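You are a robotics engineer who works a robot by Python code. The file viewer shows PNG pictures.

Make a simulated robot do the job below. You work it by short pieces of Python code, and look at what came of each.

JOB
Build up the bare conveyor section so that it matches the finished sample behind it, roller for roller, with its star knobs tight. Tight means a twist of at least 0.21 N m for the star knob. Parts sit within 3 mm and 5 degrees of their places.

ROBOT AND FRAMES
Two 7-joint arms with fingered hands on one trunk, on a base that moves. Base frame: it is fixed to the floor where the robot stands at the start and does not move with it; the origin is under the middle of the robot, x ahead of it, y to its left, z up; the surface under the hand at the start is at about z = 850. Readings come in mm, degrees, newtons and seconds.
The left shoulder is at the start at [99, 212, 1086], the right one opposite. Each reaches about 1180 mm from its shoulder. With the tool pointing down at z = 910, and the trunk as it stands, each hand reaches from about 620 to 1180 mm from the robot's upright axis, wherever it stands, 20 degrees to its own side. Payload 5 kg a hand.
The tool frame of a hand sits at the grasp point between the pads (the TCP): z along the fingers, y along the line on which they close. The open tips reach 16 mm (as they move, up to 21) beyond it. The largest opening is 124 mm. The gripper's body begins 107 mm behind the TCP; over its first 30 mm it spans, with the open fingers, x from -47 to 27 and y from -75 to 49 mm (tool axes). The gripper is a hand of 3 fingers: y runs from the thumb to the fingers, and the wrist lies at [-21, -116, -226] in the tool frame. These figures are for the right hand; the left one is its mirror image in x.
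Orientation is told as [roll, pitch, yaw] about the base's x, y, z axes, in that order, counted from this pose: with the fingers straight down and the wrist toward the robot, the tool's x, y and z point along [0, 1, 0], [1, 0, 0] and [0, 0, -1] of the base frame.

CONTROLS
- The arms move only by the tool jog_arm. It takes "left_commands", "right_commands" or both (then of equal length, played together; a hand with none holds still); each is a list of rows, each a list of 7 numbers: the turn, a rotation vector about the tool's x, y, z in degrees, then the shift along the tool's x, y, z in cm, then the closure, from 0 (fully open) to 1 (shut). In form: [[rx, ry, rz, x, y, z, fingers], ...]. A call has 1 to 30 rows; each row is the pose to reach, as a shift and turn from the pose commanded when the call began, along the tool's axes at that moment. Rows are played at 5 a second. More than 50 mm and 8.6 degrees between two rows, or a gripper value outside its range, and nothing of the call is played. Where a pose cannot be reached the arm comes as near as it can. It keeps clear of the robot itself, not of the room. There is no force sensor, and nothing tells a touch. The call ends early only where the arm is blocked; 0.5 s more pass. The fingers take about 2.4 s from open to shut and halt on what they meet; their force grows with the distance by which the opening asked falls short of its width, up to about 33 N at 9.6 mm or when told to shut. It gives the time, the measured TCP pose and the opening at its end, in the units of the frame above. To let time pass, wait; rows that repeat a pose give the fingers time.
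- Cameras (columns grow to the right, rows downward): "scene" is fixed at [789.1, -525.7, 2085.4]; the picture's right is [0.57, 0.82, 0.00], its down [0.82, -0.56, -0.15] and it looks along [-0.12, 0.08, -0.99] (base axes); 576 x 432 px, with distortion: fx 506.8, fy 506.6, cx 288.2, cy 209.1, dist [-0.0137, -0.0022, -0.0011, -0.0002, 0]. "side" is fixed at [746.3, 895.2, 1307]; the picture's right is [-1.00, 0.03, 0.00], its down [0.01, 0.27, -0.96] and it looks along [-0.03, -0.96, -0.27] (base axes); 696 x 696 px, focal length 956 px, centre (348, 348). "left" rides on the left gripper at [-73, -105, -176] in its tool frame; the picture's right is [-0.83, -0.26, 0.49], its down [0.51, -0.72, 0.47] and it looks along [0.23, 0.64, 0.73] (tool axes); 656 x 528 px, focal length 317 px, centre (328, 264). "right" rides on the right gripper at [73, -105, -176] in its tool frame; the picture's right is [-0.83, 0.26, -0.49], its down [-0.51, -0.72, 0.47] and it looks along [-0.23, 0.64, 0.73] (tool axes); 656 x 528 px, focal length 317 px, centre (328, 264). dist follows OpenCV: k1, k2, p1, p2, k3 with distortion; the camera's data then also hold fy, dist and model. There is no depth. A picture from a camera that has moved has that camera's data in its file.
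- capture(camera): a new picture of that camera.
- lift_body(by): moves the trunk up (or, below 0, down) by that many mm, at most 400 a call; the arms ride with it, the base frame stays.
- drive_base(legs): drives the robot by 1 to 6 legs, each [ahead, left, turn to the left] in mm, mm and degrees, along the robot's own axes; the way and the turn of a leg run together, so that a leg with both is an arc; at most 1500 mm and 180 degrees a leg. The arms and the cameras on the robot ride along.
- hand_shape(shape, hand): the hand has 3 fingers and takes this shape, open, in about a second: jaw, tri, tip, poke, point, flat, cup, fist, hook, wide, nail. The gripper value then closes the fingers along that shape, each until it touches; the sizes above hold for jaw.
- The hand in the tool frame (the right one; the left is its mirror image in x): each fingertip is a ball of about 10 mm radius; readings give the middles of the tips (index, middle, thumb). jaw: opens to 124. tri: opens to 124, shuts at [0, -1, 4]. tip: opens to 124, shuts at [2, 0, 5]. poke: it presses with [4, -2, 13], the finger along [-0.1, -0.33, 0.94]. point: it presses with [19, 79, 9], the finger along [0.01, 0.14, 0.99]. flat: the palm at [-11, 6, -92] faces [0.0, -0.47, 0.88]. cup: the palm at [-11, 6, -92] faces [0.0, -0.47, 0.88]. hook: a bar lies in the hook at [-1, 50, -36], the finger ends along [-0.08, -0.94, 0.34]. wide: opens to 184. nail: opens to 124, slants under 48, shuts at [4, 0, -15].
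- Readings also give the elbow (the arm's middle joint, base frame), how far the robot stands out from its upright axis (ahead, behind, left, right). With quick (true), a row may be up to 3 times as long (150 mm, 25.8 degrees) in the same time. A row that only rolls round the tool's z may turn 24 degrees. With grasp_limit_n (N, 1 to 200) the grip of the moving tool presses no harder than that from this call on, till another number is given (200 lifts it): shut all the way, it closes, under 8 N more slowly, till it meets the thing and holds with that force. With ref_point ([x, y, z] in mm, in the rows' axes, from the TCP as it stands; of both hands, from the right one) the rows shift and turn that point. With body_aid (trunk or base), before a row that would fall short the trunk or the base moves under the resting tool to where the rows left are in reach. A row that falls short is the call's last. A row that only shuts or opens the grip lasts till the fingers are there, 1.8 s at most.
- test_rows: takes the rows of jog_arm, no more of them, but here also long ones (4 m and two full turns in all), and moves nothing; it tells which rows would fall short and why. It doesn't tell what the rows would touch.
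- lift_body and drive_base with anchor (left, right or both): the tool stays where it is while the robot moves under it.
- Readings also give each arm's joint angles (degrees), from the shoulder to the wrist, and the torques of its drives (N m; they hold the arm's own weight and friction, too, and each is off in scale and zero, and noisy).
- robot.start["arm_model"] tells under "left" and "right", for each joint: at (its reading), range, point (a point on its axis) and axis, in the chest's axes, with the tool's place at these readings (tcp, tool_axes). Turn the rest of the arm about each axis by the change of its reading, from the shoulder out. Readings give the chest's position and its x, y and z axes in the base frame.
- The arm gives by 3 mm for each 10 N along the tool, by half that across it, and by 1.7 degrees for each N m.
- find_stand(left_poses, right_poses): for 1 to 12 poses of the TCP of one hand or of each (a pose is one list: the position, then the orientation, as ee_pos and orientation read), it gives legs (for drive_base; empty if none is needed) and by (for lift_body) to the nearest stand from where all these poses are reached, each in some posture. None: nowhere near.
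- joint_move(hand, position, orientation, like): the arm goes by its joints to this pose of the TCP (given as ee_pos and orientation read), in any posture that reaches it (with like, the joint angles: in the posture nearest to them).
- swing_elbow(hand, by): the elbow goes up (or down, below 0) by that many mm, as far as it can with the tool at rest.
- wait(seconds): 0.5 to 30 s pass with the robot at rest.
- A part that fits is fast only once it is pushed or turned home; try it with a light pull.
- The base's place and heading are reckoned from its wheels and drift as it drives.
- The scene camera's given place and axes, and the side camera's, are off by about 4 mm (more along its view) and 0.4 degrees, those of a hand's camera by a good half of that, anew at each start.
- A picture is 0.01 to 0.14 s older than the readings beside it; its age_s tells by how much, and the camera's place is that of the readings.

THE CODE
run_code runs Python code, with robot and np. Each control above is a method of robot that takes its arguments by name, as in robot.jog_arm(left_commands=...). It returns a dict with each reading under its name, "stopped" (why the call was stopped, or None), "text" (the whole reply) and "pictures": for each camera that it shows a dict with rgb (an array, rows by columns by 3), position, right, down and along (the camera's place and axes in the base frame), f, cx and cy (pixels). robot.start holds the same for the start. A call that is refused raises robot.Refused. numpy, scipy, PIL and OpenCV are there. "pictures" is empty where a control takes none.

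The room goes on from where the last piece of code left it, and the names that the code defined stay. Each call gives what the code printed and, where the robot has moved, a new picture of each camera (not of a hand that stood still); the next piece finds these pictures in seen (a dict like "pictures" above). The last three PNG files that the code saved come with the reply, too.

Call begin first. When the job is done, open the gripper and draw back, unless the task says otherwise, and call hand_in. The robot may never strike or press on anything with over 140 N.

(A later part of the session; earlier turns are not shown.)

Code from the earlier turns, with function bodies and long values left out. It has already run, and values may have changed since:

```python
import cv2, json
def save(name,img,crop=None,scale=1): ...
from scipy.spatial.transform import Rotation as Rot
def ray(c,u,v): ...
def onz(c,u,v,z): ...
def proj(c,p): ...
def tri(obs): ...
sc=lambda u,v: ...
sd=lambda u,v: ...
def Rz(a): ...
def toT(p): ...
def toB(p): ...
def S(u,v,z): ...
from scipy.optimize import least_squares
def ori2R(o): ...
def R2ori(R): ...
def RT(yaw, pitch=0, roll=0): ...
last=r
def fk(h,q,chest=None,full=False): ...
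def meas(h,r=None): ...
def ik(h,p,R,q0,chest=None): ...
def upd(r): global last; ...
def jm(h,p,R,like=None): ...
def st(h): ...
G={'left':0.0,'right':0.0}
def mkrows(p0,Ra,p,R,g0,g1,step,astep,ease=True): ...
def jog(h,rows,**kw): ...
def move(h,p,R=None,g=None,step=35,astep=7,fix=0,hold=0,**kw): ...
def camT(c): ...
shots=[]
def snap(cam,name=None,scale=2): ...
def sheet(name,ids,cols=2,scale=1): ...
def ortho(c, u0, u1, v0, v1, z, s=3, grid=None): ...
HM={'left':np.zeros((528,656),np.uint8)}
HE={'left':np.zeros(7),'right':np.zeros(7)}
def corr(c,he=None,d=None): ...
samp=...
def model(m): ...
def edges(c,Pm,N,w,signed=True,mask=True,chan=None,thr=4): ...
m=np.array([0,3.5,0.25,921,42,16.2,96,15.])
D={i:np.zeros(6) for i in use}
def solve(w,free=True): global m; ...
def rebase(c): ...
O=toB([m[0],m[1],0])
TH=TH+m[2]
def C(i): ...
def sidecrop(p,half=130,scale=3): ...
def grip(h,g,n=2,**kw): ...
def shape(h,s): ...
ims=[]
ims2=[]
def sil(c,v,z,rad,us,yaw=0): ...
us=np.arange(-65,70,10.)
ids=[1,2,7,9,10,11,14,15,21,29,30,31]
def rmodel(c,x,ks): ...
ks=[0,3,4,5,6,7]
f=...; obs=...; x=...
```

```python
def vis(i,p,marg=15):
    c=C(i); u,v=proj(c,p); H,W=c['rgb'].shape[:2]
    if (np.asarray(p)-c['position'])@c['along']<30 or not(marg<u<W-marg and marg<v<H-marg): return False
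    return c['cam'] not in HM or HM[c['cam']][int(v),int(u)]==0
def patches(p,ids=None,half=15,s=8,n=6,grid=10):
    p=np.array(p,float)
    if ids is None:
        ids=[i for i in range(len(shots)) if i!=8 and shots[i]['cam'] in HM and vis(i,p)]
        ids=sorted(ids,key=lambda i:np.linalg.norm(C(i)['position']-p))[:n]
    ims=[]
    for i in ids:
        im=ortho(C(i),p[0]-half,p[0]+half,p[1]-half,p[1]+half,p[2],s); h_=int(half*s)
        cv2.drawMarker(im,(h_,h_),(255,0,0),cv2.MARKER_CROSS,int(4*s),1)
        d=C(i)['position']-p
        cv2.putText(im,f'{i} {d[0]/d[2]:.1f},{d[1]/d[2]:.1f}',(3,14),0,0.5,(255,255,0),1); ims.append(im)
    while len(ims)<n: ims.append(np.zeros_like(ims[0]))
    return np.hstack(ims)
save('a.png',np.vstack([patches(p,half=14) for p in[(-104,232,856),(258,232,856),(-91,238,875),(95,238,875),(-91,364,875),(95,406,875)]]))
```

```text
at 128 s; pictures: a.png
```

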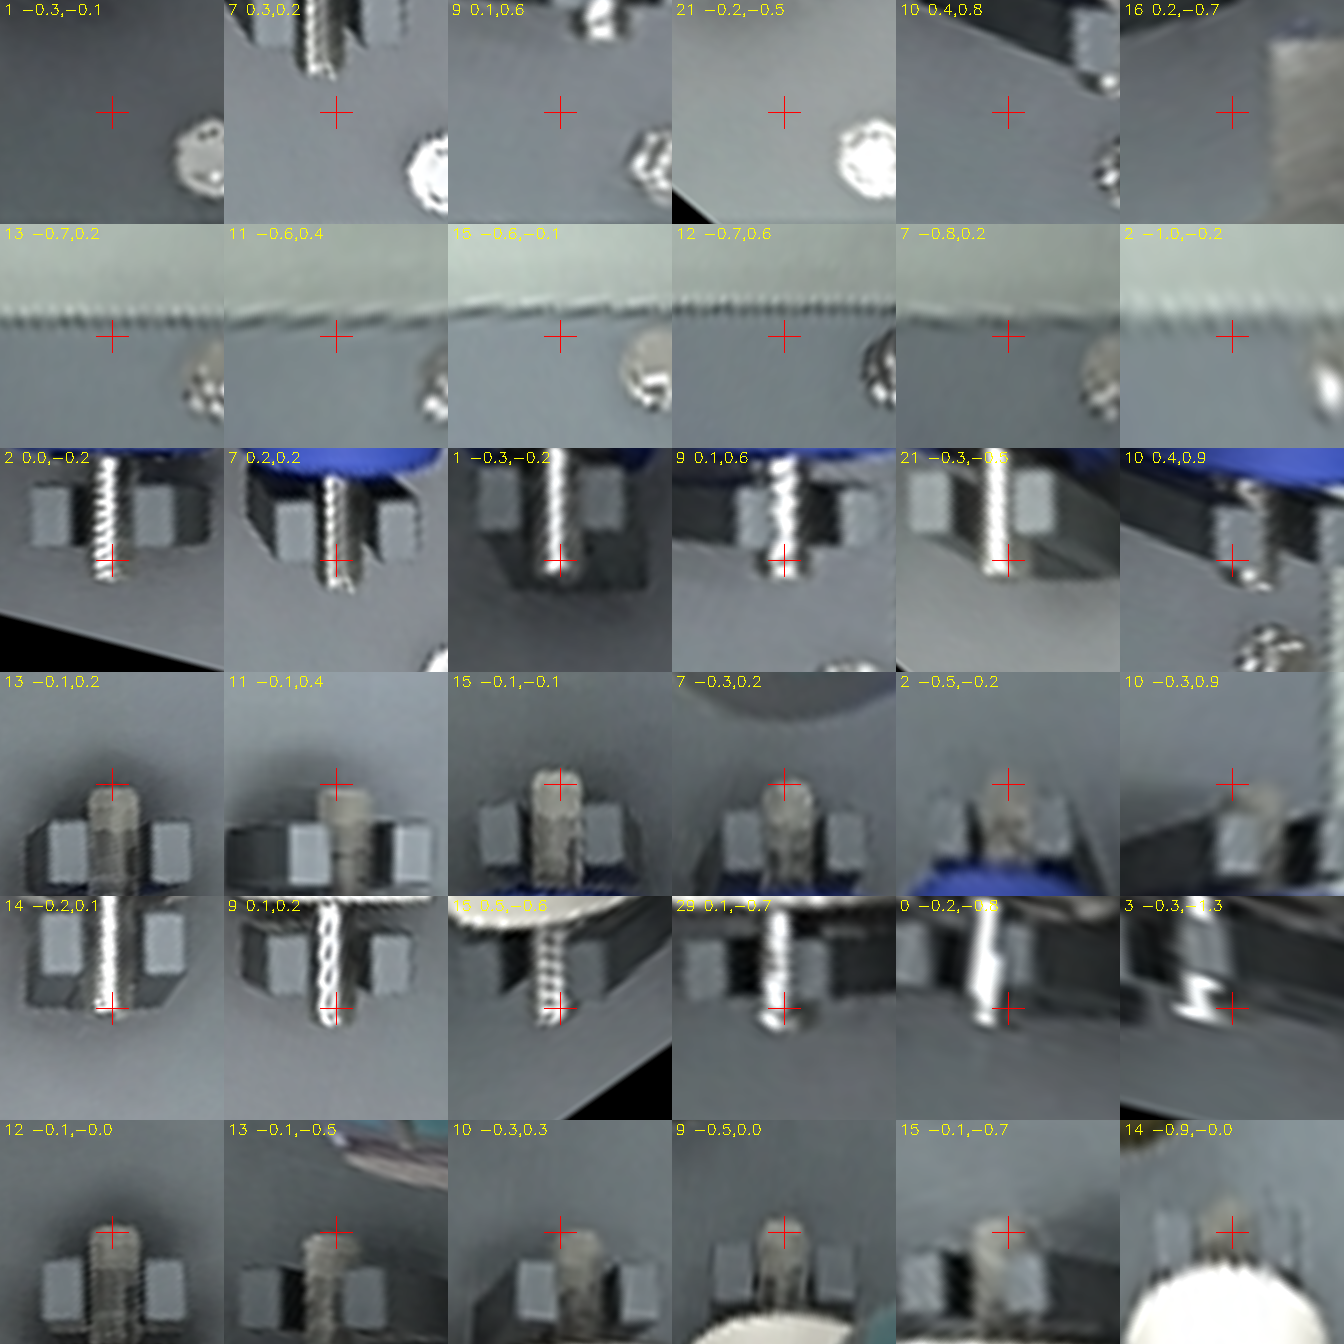

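```python
x=np.array([238.5,877.5,12.5,42,0.]); ids=[0,1,2,7,9,10,11,13,14,15,21,22,29,30,31]
def sil(c,v,z,rad,us,yaw=0):
    out=[];Ns=[]
    for u in us:
        vv=v+np.radians(yaw)*u
        d=np.array([c['position'][1]-vv,c['position'][2]-z]); L=np.linalg.norm(d); a=np.arctan2(d[1],d[0]); b=np.arccos(rad/L)
        for s_ in(1,-1):
            n=np.array([np.cos(a+s_*b),np.sin(a+s_*b)]); out.append([u,vv+rad*n[0],z+rad*n[1]]); Ns.append([0,np.sign(n[0]),0])
    return np.array(out),np.array(Ns,float)
for w in(5,4,4):
    obs={}
    for i in ids:
        c=C(i); Pm,N=rmodel(c,x,ks); im=c['rgb'].astype(float)
        ch=np.maximum(im.min(2),2.2*(im[...,2]-im[...,1])+70)
        ok,q,n,s_=edges(c,Pm,N,w,chan=ch,thr=15); ok&=np.abs(c['position'][1]-Pm[:,1])<1.0*(c['position'][2]-877); obs[i]=(np.where(ok)[0],q[ok],n[ok])
    x=least_squares(f,x,loss='soft_l1',f_scale=.7).x; print(np.round(x,2))
for i,e in zip(ids,f(x,True)):
    sg=rmodel(C(i),x,ks)[1][obs[i][0],1]
    if (sg>0).any() and (sg<0).any(): print(i,C(i)['position'],len(e),round(np.median(e[sg>0]),2),round(np.median(e[sg<0]),2))
def draw(i,Pm,scale=2,crop=None,col=(255,0,0)):
    c=C(i) if isinstance(i,(int,np.integer)) else i
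    x0,y0,x1,y1=crop or (0,0,c['rgb'].shape[1],c['rgb'].shape[0])
    im=cv2.resize(c['rgb'][y0:y1,x0:x1],None,fx=scale,fy=scale,interpolation=cv2.INTER_CUBIC)
    Pm=np.asarray(Pm,float).reshape(-1,3); Pm=Pm[(Pm-c['position'])@c['along']>10]
    for u,v in proj(c,Pm):
        if -50<u<1000 and -50<v<1000: cv2.circle(im,(int(((u-x0+.5)*scale-.5)*16),int(((v-y0+.5)*scale-.5)*16)),16,col,-1,cv2.LINE_AA,4)
    return im
save('a.png',draw(10,np.vstack([rmodel(C(10),x,ks)[0],model(m)[0]]),3,(300,0,656,528)))
```

```text
[238.  876.6  12.1  41.9  -0.2]
[238.  876.5  12.1  41.9  -0.2]
[238.  876.4  12.2  41.9  -0.2]
0 [-163.2   43.7 1274.9] 38 -0.63 -0.16
1 [-203.9  185.5 1204.5] 44 -0.2 0.23
2 [ -83.7  163.3 1203. ] 89 0.11 -0.58
7 [ -10.7  299.7 1205.7] 28 0.25 -0.21
9 [ -66.2  418.9 1183.9] 90 -1.4 0.81
10 [  17.5  486.6 1162.9] 117 1.32 -1.66
11 [  77.4  348.8 1154.2] 17 0.56 -0.23
13 [  66.2  281.4 1144.1] 6 -0.4 0.2
14 [-142.7  394.7 1154. ] 129 -1.36 0.79
15 [  52.8  198.7 1172.7] 46 -0.31 0.26
21 [-175.6   68.7 1207.1] 47 -0.06 -0.76
29 [ -66.1   84.5 1262.7] 69 0.8 3.04
30 [-216.5   83.9 1164.6] 15 0.32 -0.52
31 [-106.1  205.5 1248.9] 27 0.38 -0.34
at 128 s; pictures: a.png
```

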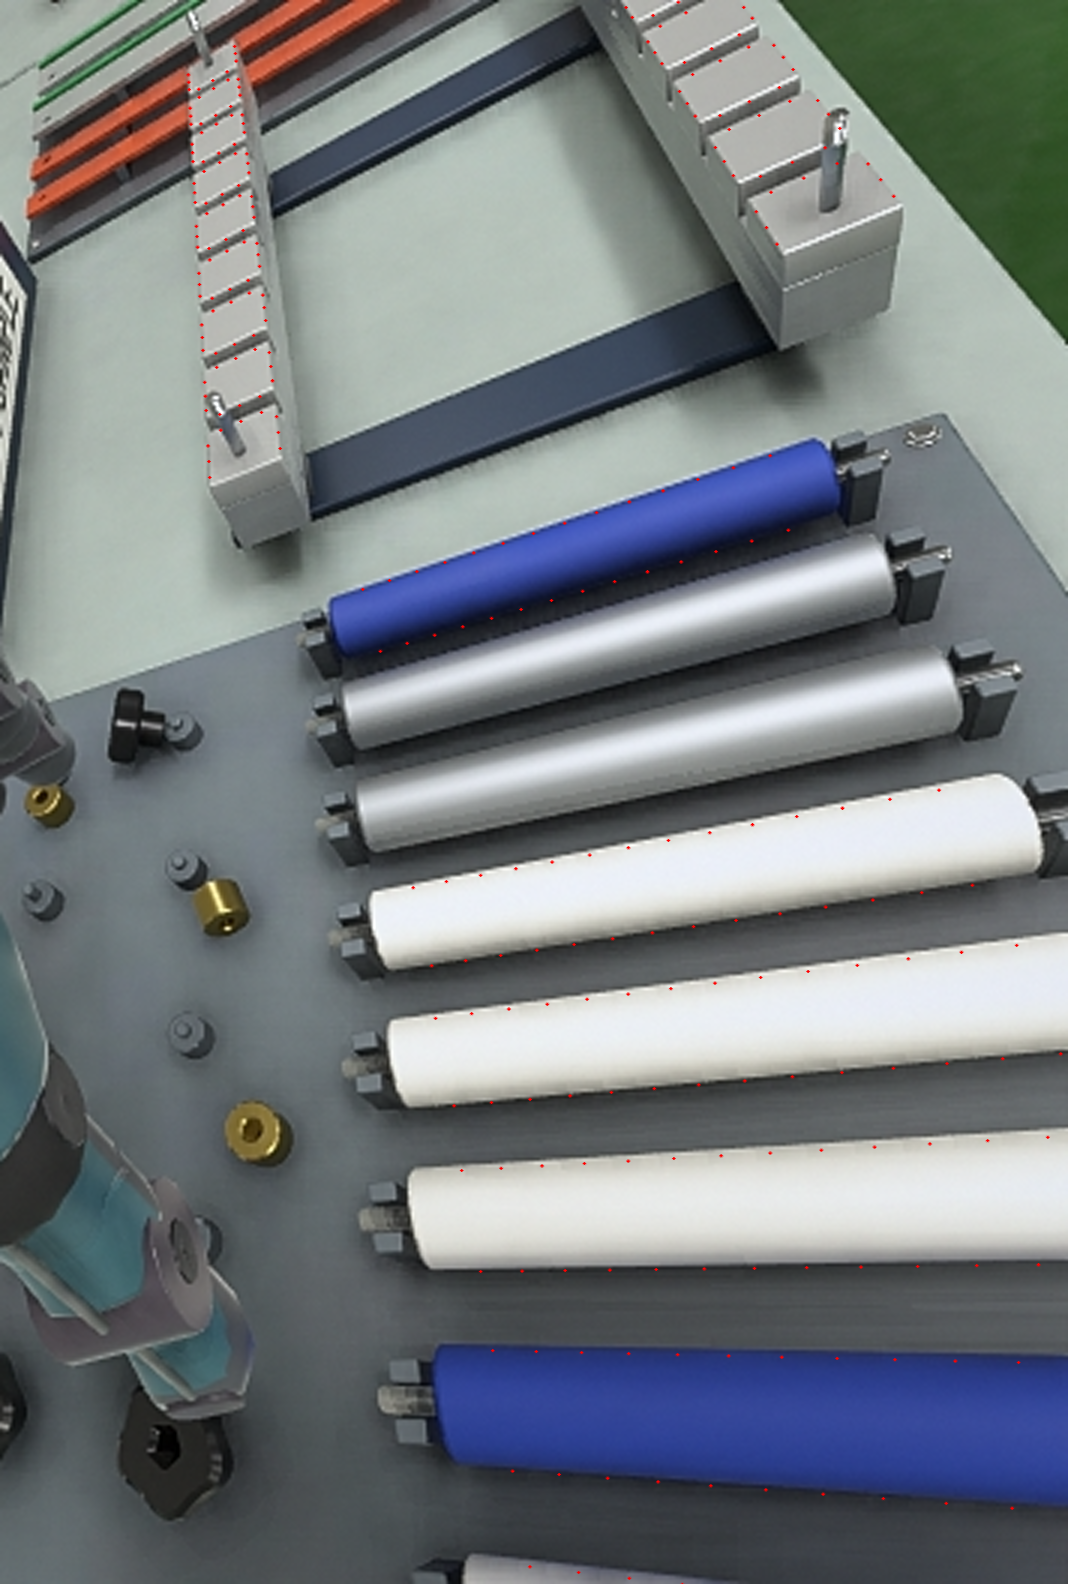

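```python
def vfit(i,sp=1.0,sr=0.15,sel=None,ws=(4,2,1.5),extra=None):
    Pm,N=model(m); d=np.zeros(6)
    if sel is not None: k=sel(samp); Pm,N=Pm[k],N[k]
    for w in ws:
        c=corr(shots[i],d=d); ok,q,n,s_=edges(c,Pm,N,w); ok&=s_>0.45
        def f(d):
            e=((proj(corr(shots[i],d=d),Pm[ok])-q[ok])*n[ok]).sum(1)/0.35
            return np.r_[np.sign(e)*np.sqrt(np.log1p(e*e))*0.6,d[:3]/sp,d[3:]/sr]
        d=least_squares(f,d).x
    D[i]=d; return d,int(ok.sum())
np.set_printoptions(precision=2)
r=move('left',(-60,400,1080),RT(-20),g=0.75); r=move('left',(0,100,1000),RT(-30),fix=1); st('left')
cp,cR=meas('left'); 
for dd in[(0,0,0),(3,0,0),(0,3,0),(0,0,3),(-3,0,0),(0,-3,0),(0,0,-3),(1,0,0),(-1,0,0),(0,20,0),(0,-20,0),(0,0,-20),(0,0,20)]:
    dd=np.array(dd,float); jog('left',[[0,0,0,*(cR.T@dd/10),G['left']]]); cp=cp+dd
    i=snap('left'); d,n=vfit(i,3,.5); p,R=shots[i]['pose']
    print(dd,'read-cmd',p-cp,Rot.from_matrix(R@cR.T).as_rotvec(degrees=True),'vis-cmd',p+d[:3]-cp,(Rot.from_rotvec(d[3:],degrees=True)*Rot.from_matrix(R@cR.T)).as_rotvec(degrees=True),n,last['robot x, y, heading'])
```

```text
left p [ -0.3  98.3 999.5] rpy [  0.2   0.2 -30. ] gap 29.6 q [122.  41. -96. 104.  69. -56.  41.]
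[0. 0. 0.] read-cmd [ 0.02  0.22 -0.1 ] [0. 0. 0.] vis-cmd [-0.42  0.26  0.16] [0.1  0.15 0.03] 148 [-100.2, -175.2, -20.6]
[3. 0. 0.] read-cmd [-0.17  1.28  0.1 ] [-0.09  0.05  0.  ] vis-cmd [-0.13  1.79  1.45] [0.01 0.2  0.02] 145 [-100.2, -175.2, -20.6]
[0. 3. 0.] read-cmd [ 0.98  0.63 -0.3 ] [0. 0. 0.] vis-cmd [ 1.74  0.93 -0.06] [ 0.09 -0.    0.02] 142 [-100.2, -175.2, -20.6]
[0. 0. 3.] read-cmd [0.51 0.46 1.  ] [-0.05 -0.09 -0.  ] vis-cmd [-0.93  0.48  1.9 ] [ 0.02 -0.06 -0.01] 147 [-100.2, -175.2, -20.6]
[-3.  0.  0.] read-cmd [0.49 0.82 0.2 ] [-0.05 -0.09 -0.  ] vis-cmd [ 0.45 -0.26  0.92] [-0.07 -0.01 -0.12] 145 [-100.2, -175.2, -20.6]
[ 0. -3.  0.] read-cmd [0.93 2.06 1.1 ] [0. 0. 0.] vis-cmd [1.92 1.56 1.47] [-0.01  0.03 -0.01] 149 [-100.2, -175.2, -20.6]
[ 0.  0. -3.] read-cmd [1.5  1.42 0.3 ] [0. 0. 0.] vis-cmd [1.51 1.58 1.61] [0.07 0.03 0.09] 148 [-100.2, -175.2, -20.6]
[1. 0. 0.] read-cmd [0.51 1.1  0.4 ] [0. 0. 0.] vis-cmd [0.48 1.23 1.67] [0.07 0.03 0.09] 148 [-100.2, -175.2, -20.6]
[-1.  0.  0.] read-cmd [1.47 1.2  0.5 ] [0. 0. 0.] vis-cmd [1.42 1.41 1.82] [0.08 0.03 0.1 ] 148 [-100.2, -175.2, -20.6]
[ 0. 20.  0.] read-cmd [0.06 0.86 0.9 ] [0. 0. 0.] vis-cmd [-1.18  1.06  1.55] [-0.    0.08  0.02] 151 [-100.2, -175.2, -20.6]
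[  0. -20.   0.] read-cmd [0.14 0.48 0.6 ] [ 0.09 -0.05 -0.  ] vis-cmd [-0.33  0.3   0.76] [ 0.15  0.09 -0.01] 147 [-100.1, -175.4, -20.6]
[  0.   0. -20.] read-cmd [0.38 1.53 0.4 ] [0. 0. 0.] vis-cmd [0.76 1.36 1.12] [0.   0.11 0.11] 135 [-100.1, -175.2, -20.6]
[ 0.  0. 20.] read-cmd [0.26 0.74 1.1 ] [0. 0. 0.] vis-cmd [-0.52 -0.67  1.77] [-0.01  0.12 -0.04] 148 [-100.2, -175.2, -20.6]
at 144 s; pictures: scene, left, side
```

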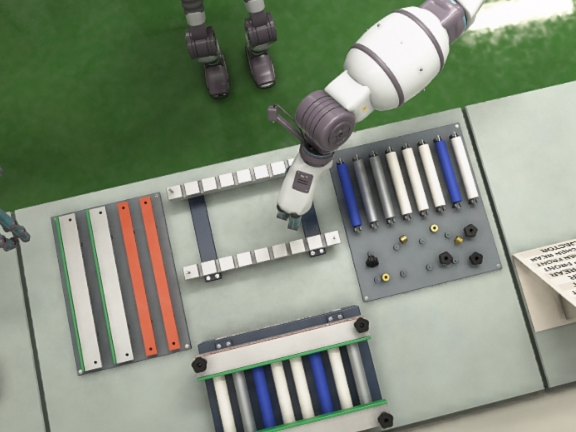

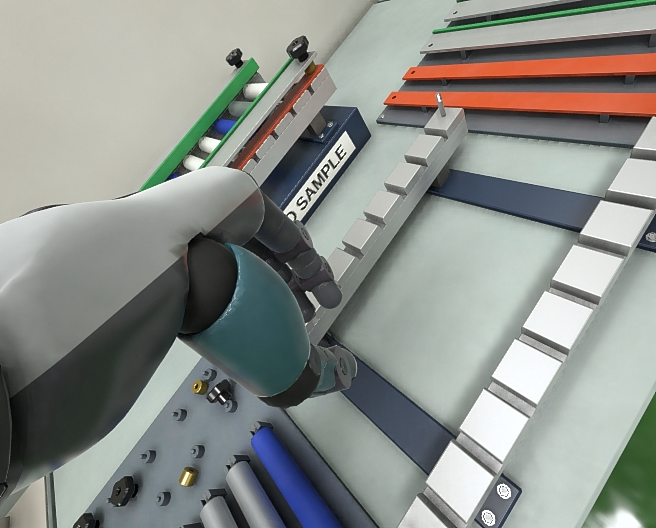

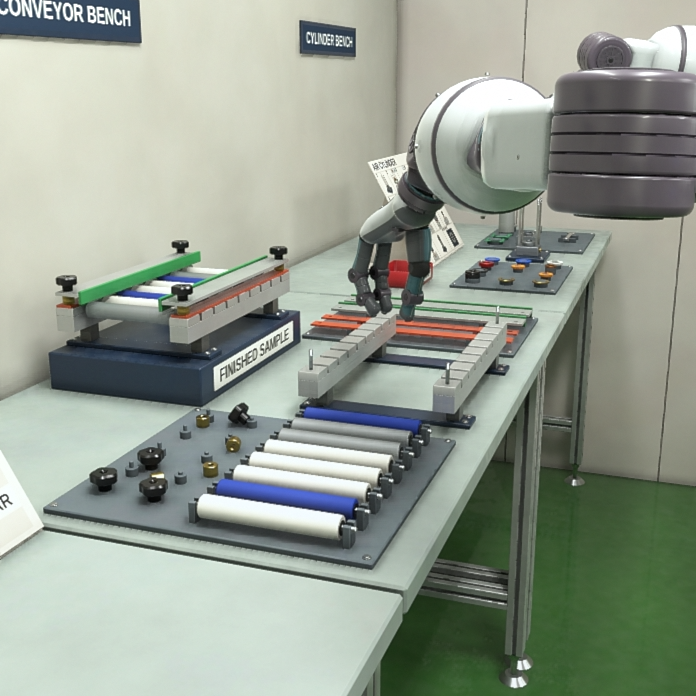

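```python
def rep(tag):
    i=snap('left'); d,n=vfit(i,3,.5); p,R=shots[i]['pose']
    print(tag,'read-cmd',p-cp,'vis-cmd',p+d[:3]-cp,last['clock'],last['chest position'])
for dd in[(0.7,0,0)]*6+[(-0.7,0,0)]*6+[(0,0.7,0)]*4:
    dd=np.array(dd,float); jog('left',[[0,0,0,*(cR.T@dd/10),G['left']]]); cp=cp+dd; rep(dd)
for dd in[(10,0,0),(-10,0,0),(0,10,0)]:
    dd=np.array(dd,float); jog('left',[[0,0,0,*(cR.T@dd/10),G['left']]]); cp=cp+dd; rep(dd)
    upd(robot.wait(seconds=1)); rep('wait')
    jog('left',[[0,0,0,0,0,0,G['left']]]*3); rep('zero rows')
```

```text
[0.7 0.  0. ] read-cmd [-0.28  0.59  1.1 ] vis-cmd [-0.78 -0.66  1.55] 144.5 [-47.6, -195.4, 1241.2]
[0.7 0.  0. ] read-cmd [1.28 0.26 1.6 ] vis-cmd [2.14 0.78 3.03] 145.0 [-47.5, -195.4, 1241.2]
[0.7 0.  0. ] read-cmd [0.49 0.23 1.6 ] vis-cmd [1.39 0.64 3.03] 145.3 [-47.6, -195.4, 1241.2]
[0.7 0.  0. ] read-cmd [1.21 0.98 1.6 ] vis-cmd [1.58 0.78 2.48] 145.7 [-47.6, -195.4, 1241.2]
[0.7 0.  0. ] read-cmd [0.51 0.98 1.6 ] vis-cmd [0.92 0.82 2.41] 146.0 [-47.6, -195.4, 1241.2]
[0.7 0.  0. ] read-cmd [1.02 1.75 0.9 ] vis-cmd [-0.05  1.61  1.62] 146.4 [-47.6, -195.3, 1241.2]
[-0.7  0.   0. ] read-cmd [1.75 1.66 0.9 ] vis-cmd [0.78 1.42 1.55] 146.7 [-47.6, -195.4, 1241.2]
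[-0.7  0.   0. ] read-cmd [-0.09  1.02  1.7 ] vis-cmd [ 0.47 -0.26  2.09] 147.2 [-47.5, -195.4, 1241.2]
[-0.7  0.   0. ] read-cmd [0.61 1.02 1.7 ] vis-cmd [ 1.1  -0.28  2.18] 147.5 [-47.6, -195.4, 1241.2]
[-0.7  0.   0. ] read-cmd [1.41 1.06 1.  ] vis-cmd [1.05 1.12 1.13] 147.9 [-47.6, -195.4, 1241.2]
[-0.7  0.   0. ] read-cmd [1.16 1.02 1.  ] vis-cmd [1.92 0.87 1.59] 148.5 [-47.6, -195.4, 1241.2]
[-0.7  0.   0. ] read-cmd [1.86 1.02 1.  ] vis-cmd [2.64 0.81 1.63] 148.8 [-47.6, -195.4, 1241.2]
[0.  0.7 0. ] read-cmd [1.77 0.29 1.  ] vis-cmd [2.54 0.12 1.61] 149.1 [-47.6, -195.4, 1241.2]
[0.  0.7 0. ] read-cmd [ 1.77 -0.41  1.  ] vis-cmd [ 2.54 -0.59  1.62] 149.4 [-47.6, -195.4, 1241.2]
[0.  0.7 0. ] read-cmd [0.91 1.45 1.1 ] vis-cmd [-0.18  1.31  1.29] 149.9 [-47.6, -195.3, 1241.2]
[0.  0.7 0. ] read-cmd [1.27 2.06 0.  ] vis-cmd [1.97 1.23 0.33] 150.4 [-47.6, -195.4, 1241.2]
[10.  0.  0.] read-cmd [-0.08  1.79  0.7 ] vis-cmd [-0.2   1.59  0.72] 151.0 [-47.4, -195.5, 1241.2]
wait read-cmd [-0.08  1.79  0.7 ] vis-cmd [-0.22  1.69  0.83] 152.0 [-47.5, -195.4, 1241.2]
zero rows read-cmd [-0.08  1.79  0.7 ] vis-cmd [-0.2   1.63  0.81] 152.7 [-47.6, -195.4, 1241.2]
[-10.   0.   0.] read-cmd [1.19 1.71 0.8 ] vis-cmd [1.47 1.51 2.22] 153.4 [-47.8, -195.2, 1241.2]
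wait read-cmd [1.29 1.43 0.6 ] vis-cmd [1.7  1.21 1.9 ] 154.4 [-47.6, -195.4, 1241.2]
zero rows read-cmd [1.29 1.43 0.5 ] vis-cmd [1.71 1.19 1.75] 155.1 [-47.6, -195.4, 1241.2]
[ 0. 10.  0.] read-cmd [1.57 0.08 1.4 ] vis-cmd [1.45 0.32 1.65] 156.0 [-47.8, -196.7, 1240.8]
wait read-cmd [1.7  0.02 1.4 ] vis-cmd [1.59 0.11 1.59] 157.0 [-47.8, -196.5, 1240.8]
zero rows read-cmd [1.7  0.02 1.4 ] vis-cmd [1.6  0.11 1.57] 157.6 [-47.8, -196.6, 1240.8]
at 158 s; pictures: scene, left, side
```

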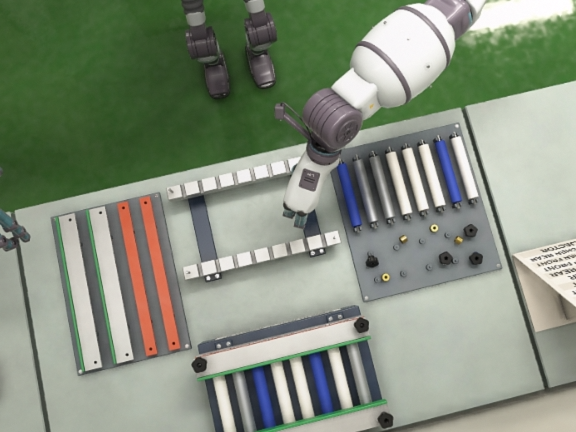

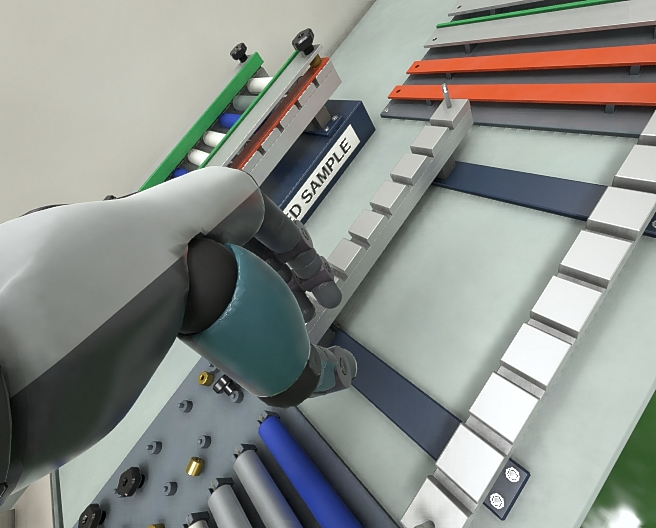

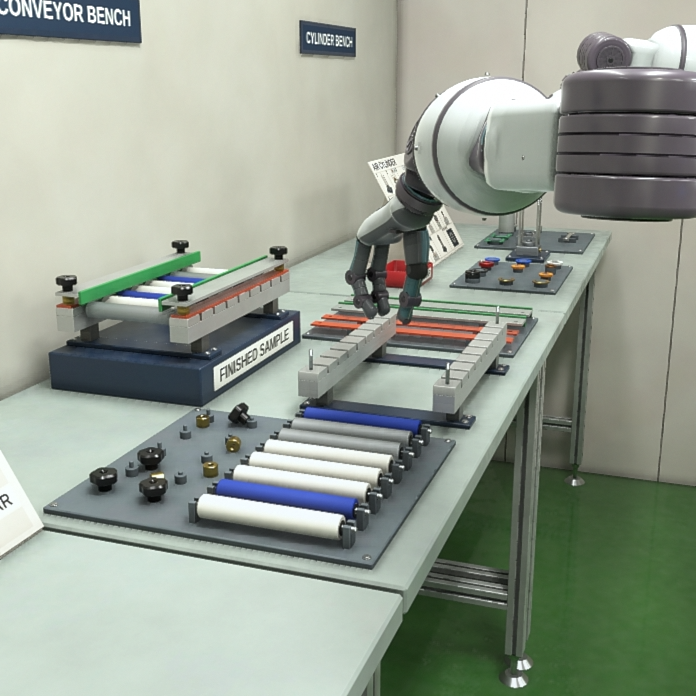

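```python
def Rx(a): return Rot.from_euler('x',a,degrees=True).as_matrix()
def Ry(a): return Rot.from_euler('y',a,degrees=True).as_matrix()
def test(h,poses):
    p0,Ra=meas(h); rows=[list(map(float,list(Rot.from_matrix(Ra.T@R).as_rotvec(degrees=True))+list(Ra.T@(np.array(p,float)-p0)/10)+[G[h]])) for p,R in poses]
    return robot.test_rows(**{h+'_commands':rows})['text']
Rp=Rx(-20)@RT(-90)
print(test('left',[((0,400,1020),RT(-90)),((0,540,950),Rp),((0,535,883),Rp)]))
q,e=ik('left',np.array([0,535,883.]),Rp,np.array([100,49,-61,80,105,-81,-53.])); print(q,e,fk('left',q,full=True)[2])
q,e=ik('left',np.array([0,535,883.]),Rx(-20)@RT(90),np.array([100,49,-61,80,45,-81,130.])); print(q,e,fk('left',q,full=True)[2])
```

```text
every row is in reach
left fingertips at the last pose, as now bent (base frame): [[781.0, -17.0, 886.0], [803.0, -25.0, 886.0], [805.0, 26.0, 870.0]]
[ 88.    49.79 -50.16  45.36 121.83 -97.55 -97.6 ] 0.0028286513078900413 [array([-704.61,  178.13, 1231.45]), array([-704.4 ,  261.94, 1231.45]), array([-623.86,  371.33, 1185.35]), array([-406.  ,  608.73, 1087.1 ]), array([-273.65,  666.39, 1066.8 ]), array([  21.43,  720.97, 1055.22]), array([  21.4 ,  674.82, 1025.34])]
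[ 93.67  57.83 -66.09  84.26  61.45 -98.43 112.3 ] 0.0005636209868231258 [array([-704.61,  178.13, 1231.45]), array([-704.4 ,  261.94, 1231.45]), array([-634.49,  383.24, 1200.18]), array([-439.84,  648.78, 1128.97]), array([-296.23,  623.96, 1125.28]), array([ -21.35,  503.36, 1134.49]), array([ -21.41,  519.39, 1081.9 ])]
at 158 s; pictures: scene, side
```

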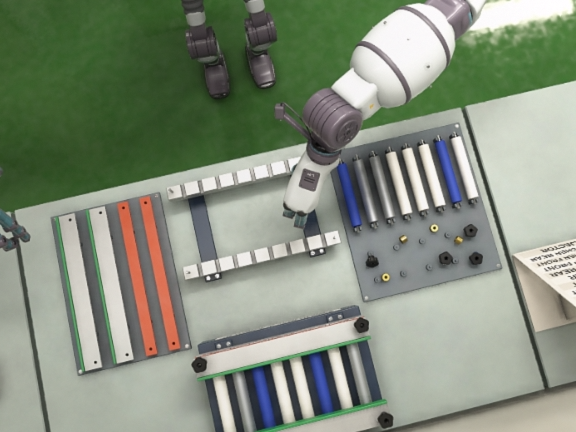

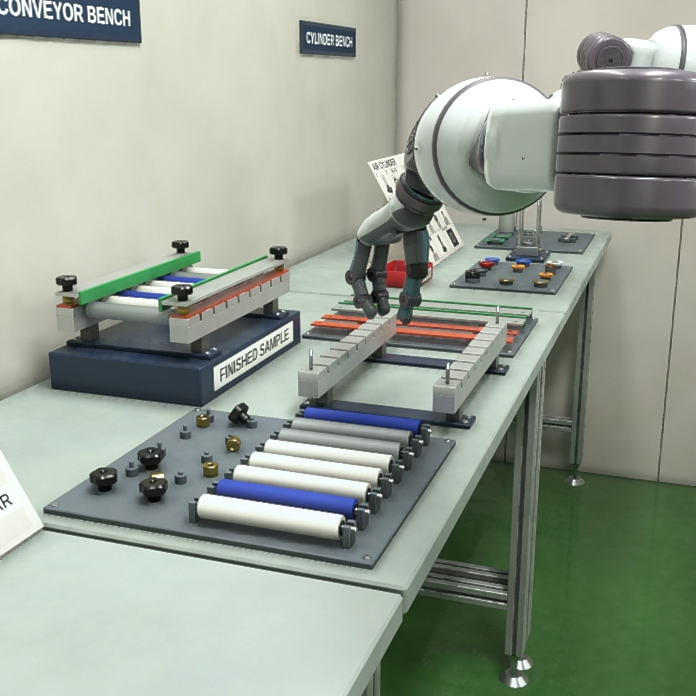

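```python
np.set_printoptions(precision=1)
def rollerpts(cn,ax=(1,0,0),L=79,rad=12.5):
    cn=np.array(cn,float); ax=np.array(ax,float); a=np.cross(ax,[0,0,1.]); a/=np.linalg.norm(a); b=np.cross(a,ax)
    t=np.linspace(0,2*np.pi,24,endpoint=False)[:,None]
    return np.vstack([cn+s_*L*ax+rad*(np.cos(t)*a+np.sin(t)*b) for s_ in(1,-1)]+[cn+s_*94*ax+3*(np.cos(t[::3])*a+np.sin(t[::3])*b) for s_ in(1,-1)])
def trayaxis(k): return np.array([1.3,238+42*k,876.5])
r=move('left',(0,350,1030),RT(20),g=0.76); Rp=Rx(-25)@RT(90); up=-Rp[:,2]
r=move('left',trayaxis(7)+up*90,Rp); st('left')
r=move('left',trayaxis(7)+up*40,Rp,fix=1); st('left')
i=snap('left'); c=C(i)
save('a.png',draw(i,np.vstack([rollerpts(trayaxis(k)) for k in(5,6,7)]+[sil(c,trayaxis(k)[1],876.5,12.5,us)[0] for k in(5,6,7)])))
```

```text
left p [  2.9 571.1 960.2] rpy [ 0.1 24.9 90.2] gap 29.3 q [119.  62. -95.  81.  80. -90. 109.]
left p [  1.  548.5 910.9] rpy [ 0.3 25.1 90.2] gap 29.3 q [115.  61. -95.  82.  79. -87. 112.]
at 164 s; pictures: scene, left, side, a.png
```

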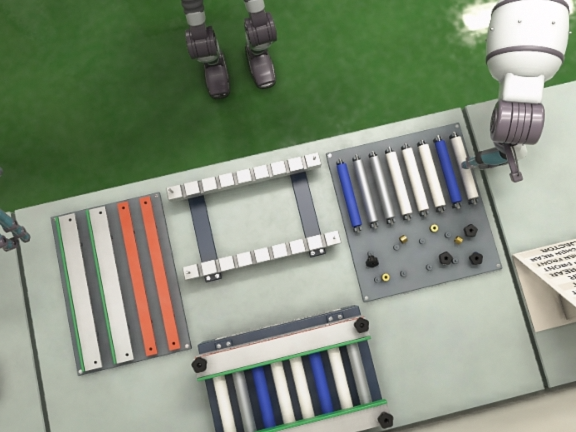

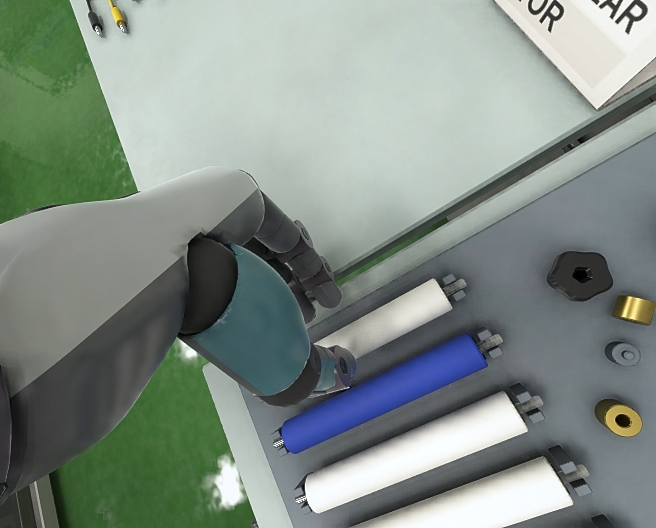

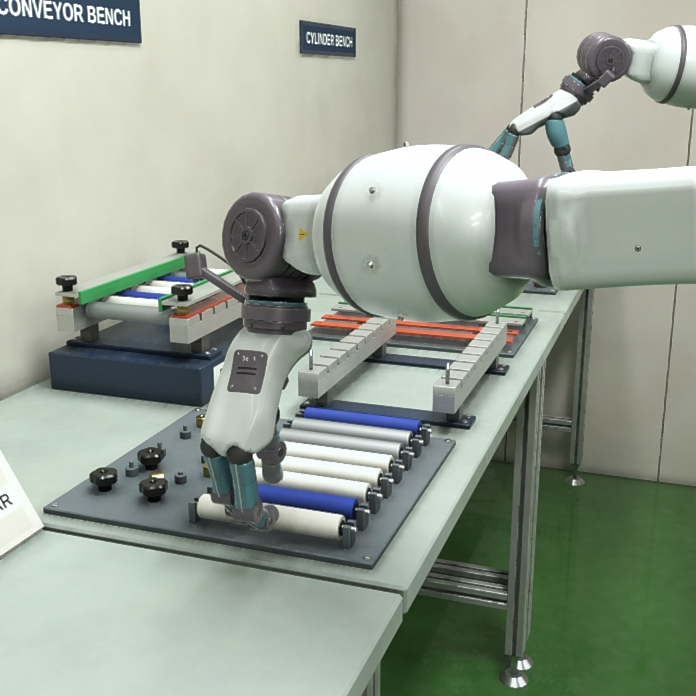

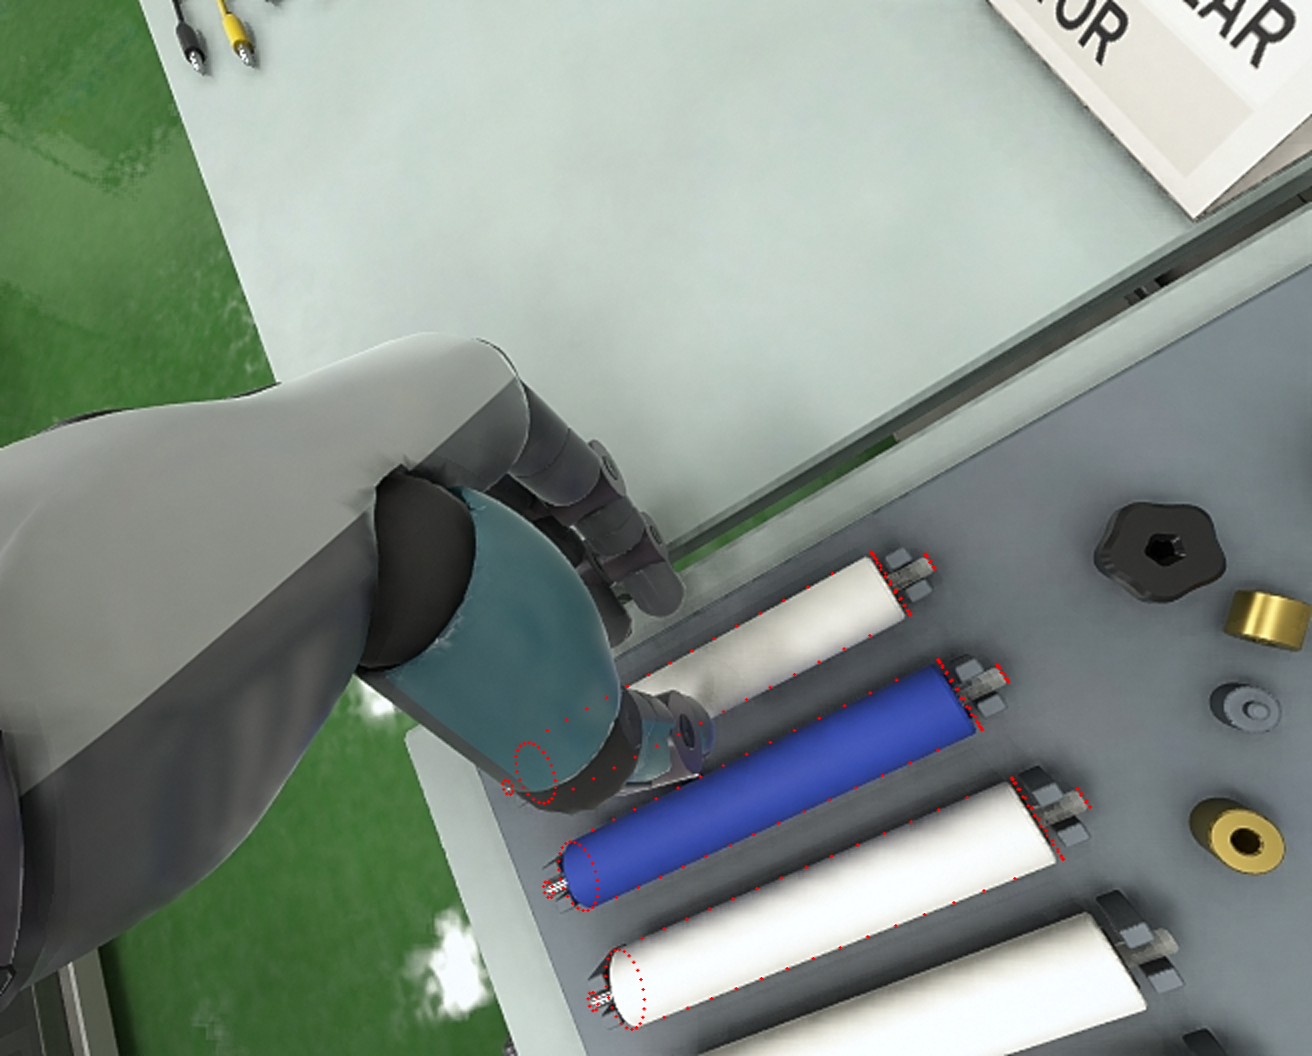

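```python
CMD={h:meas(h) for h in('left','right')}
def jog(h,rows,gain=0.3,**kw):
    rows=[[float(x) for x in r] for r in rows]
    p0,Ra=CMD[h]
    r=upd(robot.jog_arm(**{h+'_commands':rows},**kw)); G[h]=rows[-1][6]
    l=np.array(rows[-1]); p=p0+Ra@l[3:6]*10; R=Ra@Rot.from_rotvec(l[:3],degrees=True).as_matrix()
    pm,Rm=meas(h)
    if r.get('stopped'): CMD[h]=(pm,Rm); return r
    if np.abs(l[:6]).max()<1e-6: gain=0
    CMD[h]=(p+gain*(pm-p),Rot.from_rotvec(gain*Rot.from_matrix(Rm@R.T).as_rotvec()).as_matrix()@R)
    return r
def move(h,p,R=None,g=None,step=35,astep=7,hold=0,fix=0,**kw):
    g=G[h] if g is None else g
    R=CMD[h][1] if R is None else R
    for it in range(8):
        p0,Ra=CMD[h]
        rows=mkrows(p0,Ra,p,R,G[h],g,step,astep)
        more=len(rows)>27
        rows=rows[:27]; rows+= [rows[-1]]*hold if not more else []
        r=jog(h,rows,**kw)
        if r.get('stopped'): raise RuntimeError('stopped: '+str(r['stopped']))
        if not more: break
    return r
def st(h):
    p,R=meas(h); o=R2ori(R)
    print(h,'p',np.round(p,1),'err',np.round(p-CMD[h][0],1),'rpy',np.round(o,1),'gap',last[h+'_finger_gap'],'q',np.round(last[h+'_joint angles']).astype(int))
move('left',trayaxis(7)+up*18,Rp,step=12); st('left')
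move('left',trayaxis(7)+up*7.5,Rp,step=6,gain=0); st('left'); print(last['left_fingertips'])
i0=snap('left')
grip('left',1.0,3,grasp_limit_n=15); st('left'); print(last['left_fingertips'])
i=snap('left')
save('a.png',np.hstack([draw(j,rollerpts(trayaxis(7)),3,(280,200,520,420)) for j in(i0,i)]))
```

```text
left p [  3.1 538.7 895. ] err [ 1.3 -0.6  1.5] rpy [ 0.  25.1 90. ] gap 29.3 q [116  60 -98  82  80 -85 113]
left p [  1.1 533.8 884.1] err [-0.2 -1.4  0.8] rpy [-0.1 25.1 89.9] gap 29.2 q [116  60 -98  83  79 -84 114]
[[-8.0, 24.3, 5.1], [16.3, 24.0, 5.0], [0.4, -24.9, 4.3]]
left p [  1.2 535.4 883. ] err [-0.1  0.3 -0.3] rpy [-0.1 25.  89.9] gap 19.1 q [116  60 -98  83  79 -84 114]
[[-8.2, 19.2, 5.4], [14.8, 19.8, 4.8], [0.2, -20.2, 2.4]]
at 167 s; pictures: scene, left, side, a.png
```

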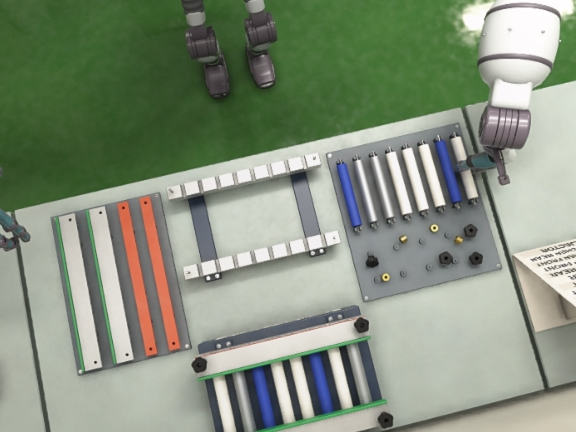

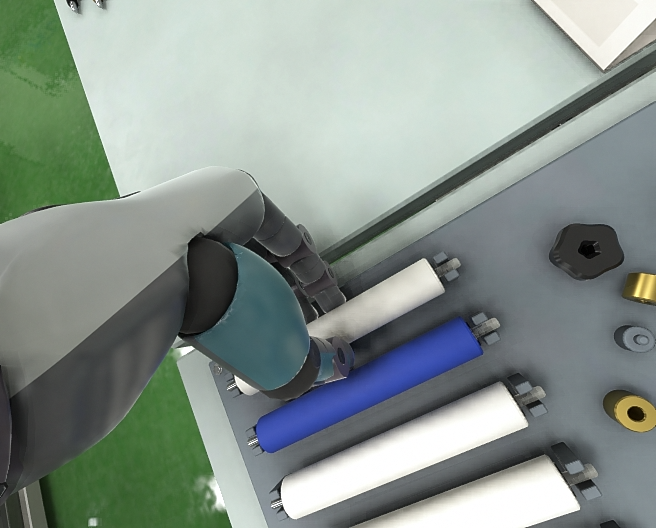

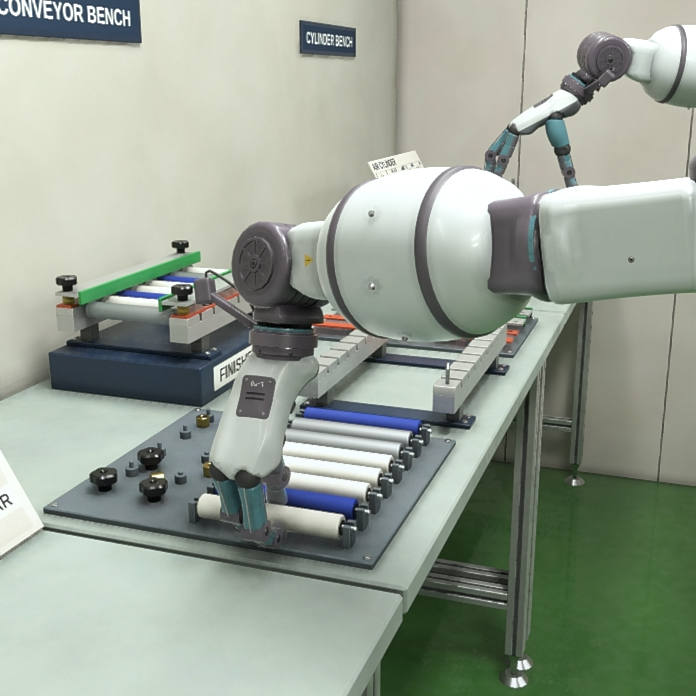

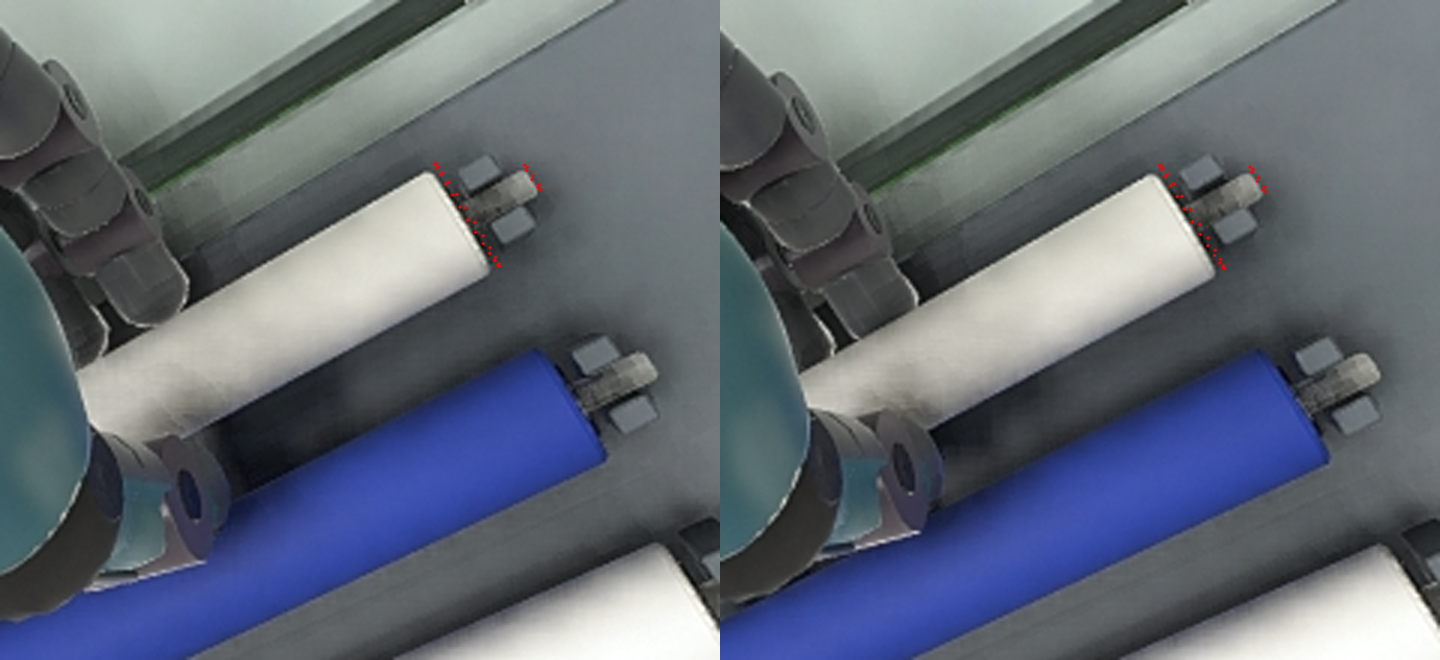

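```python
p=CMD['left'][0].copy()
move('left',p+[0,0,25],step=6); st('left'); print(last['left_fingertips'])
i=snap('left')
def tool2T(i,pt):
    p,R=shots[i]['pose']; d=D.get(i,np.zeros(6)); R=Rot.from_rotvec(d[3:],degrees=True).as_matrix()@R
    return p+d[:3]+np.asarray(pt,float)@R.T
save('a.png',np.hstack([draw(i,tool2T(i,rollerpts((0,0,7.5),L=78,rad=12)),3,(200,200,520,440)),cv2.resize(sidecrop(meas('left')[0],90,4),(720,720))]))
```

```text
left p [  2.  534.6 909.3] err [ 0.5 -0.4  0.7] rpy [-0.1 25.  89.9] gap 18.4 q [117  61 -97  83  80 -87 114]
[[-8.0, 19.5, 5.4], [16.3, 19.1, 5.1], [0.2, -20.2, 2.4]]
at 169 s; pictures: scene, left, side, a.png
```

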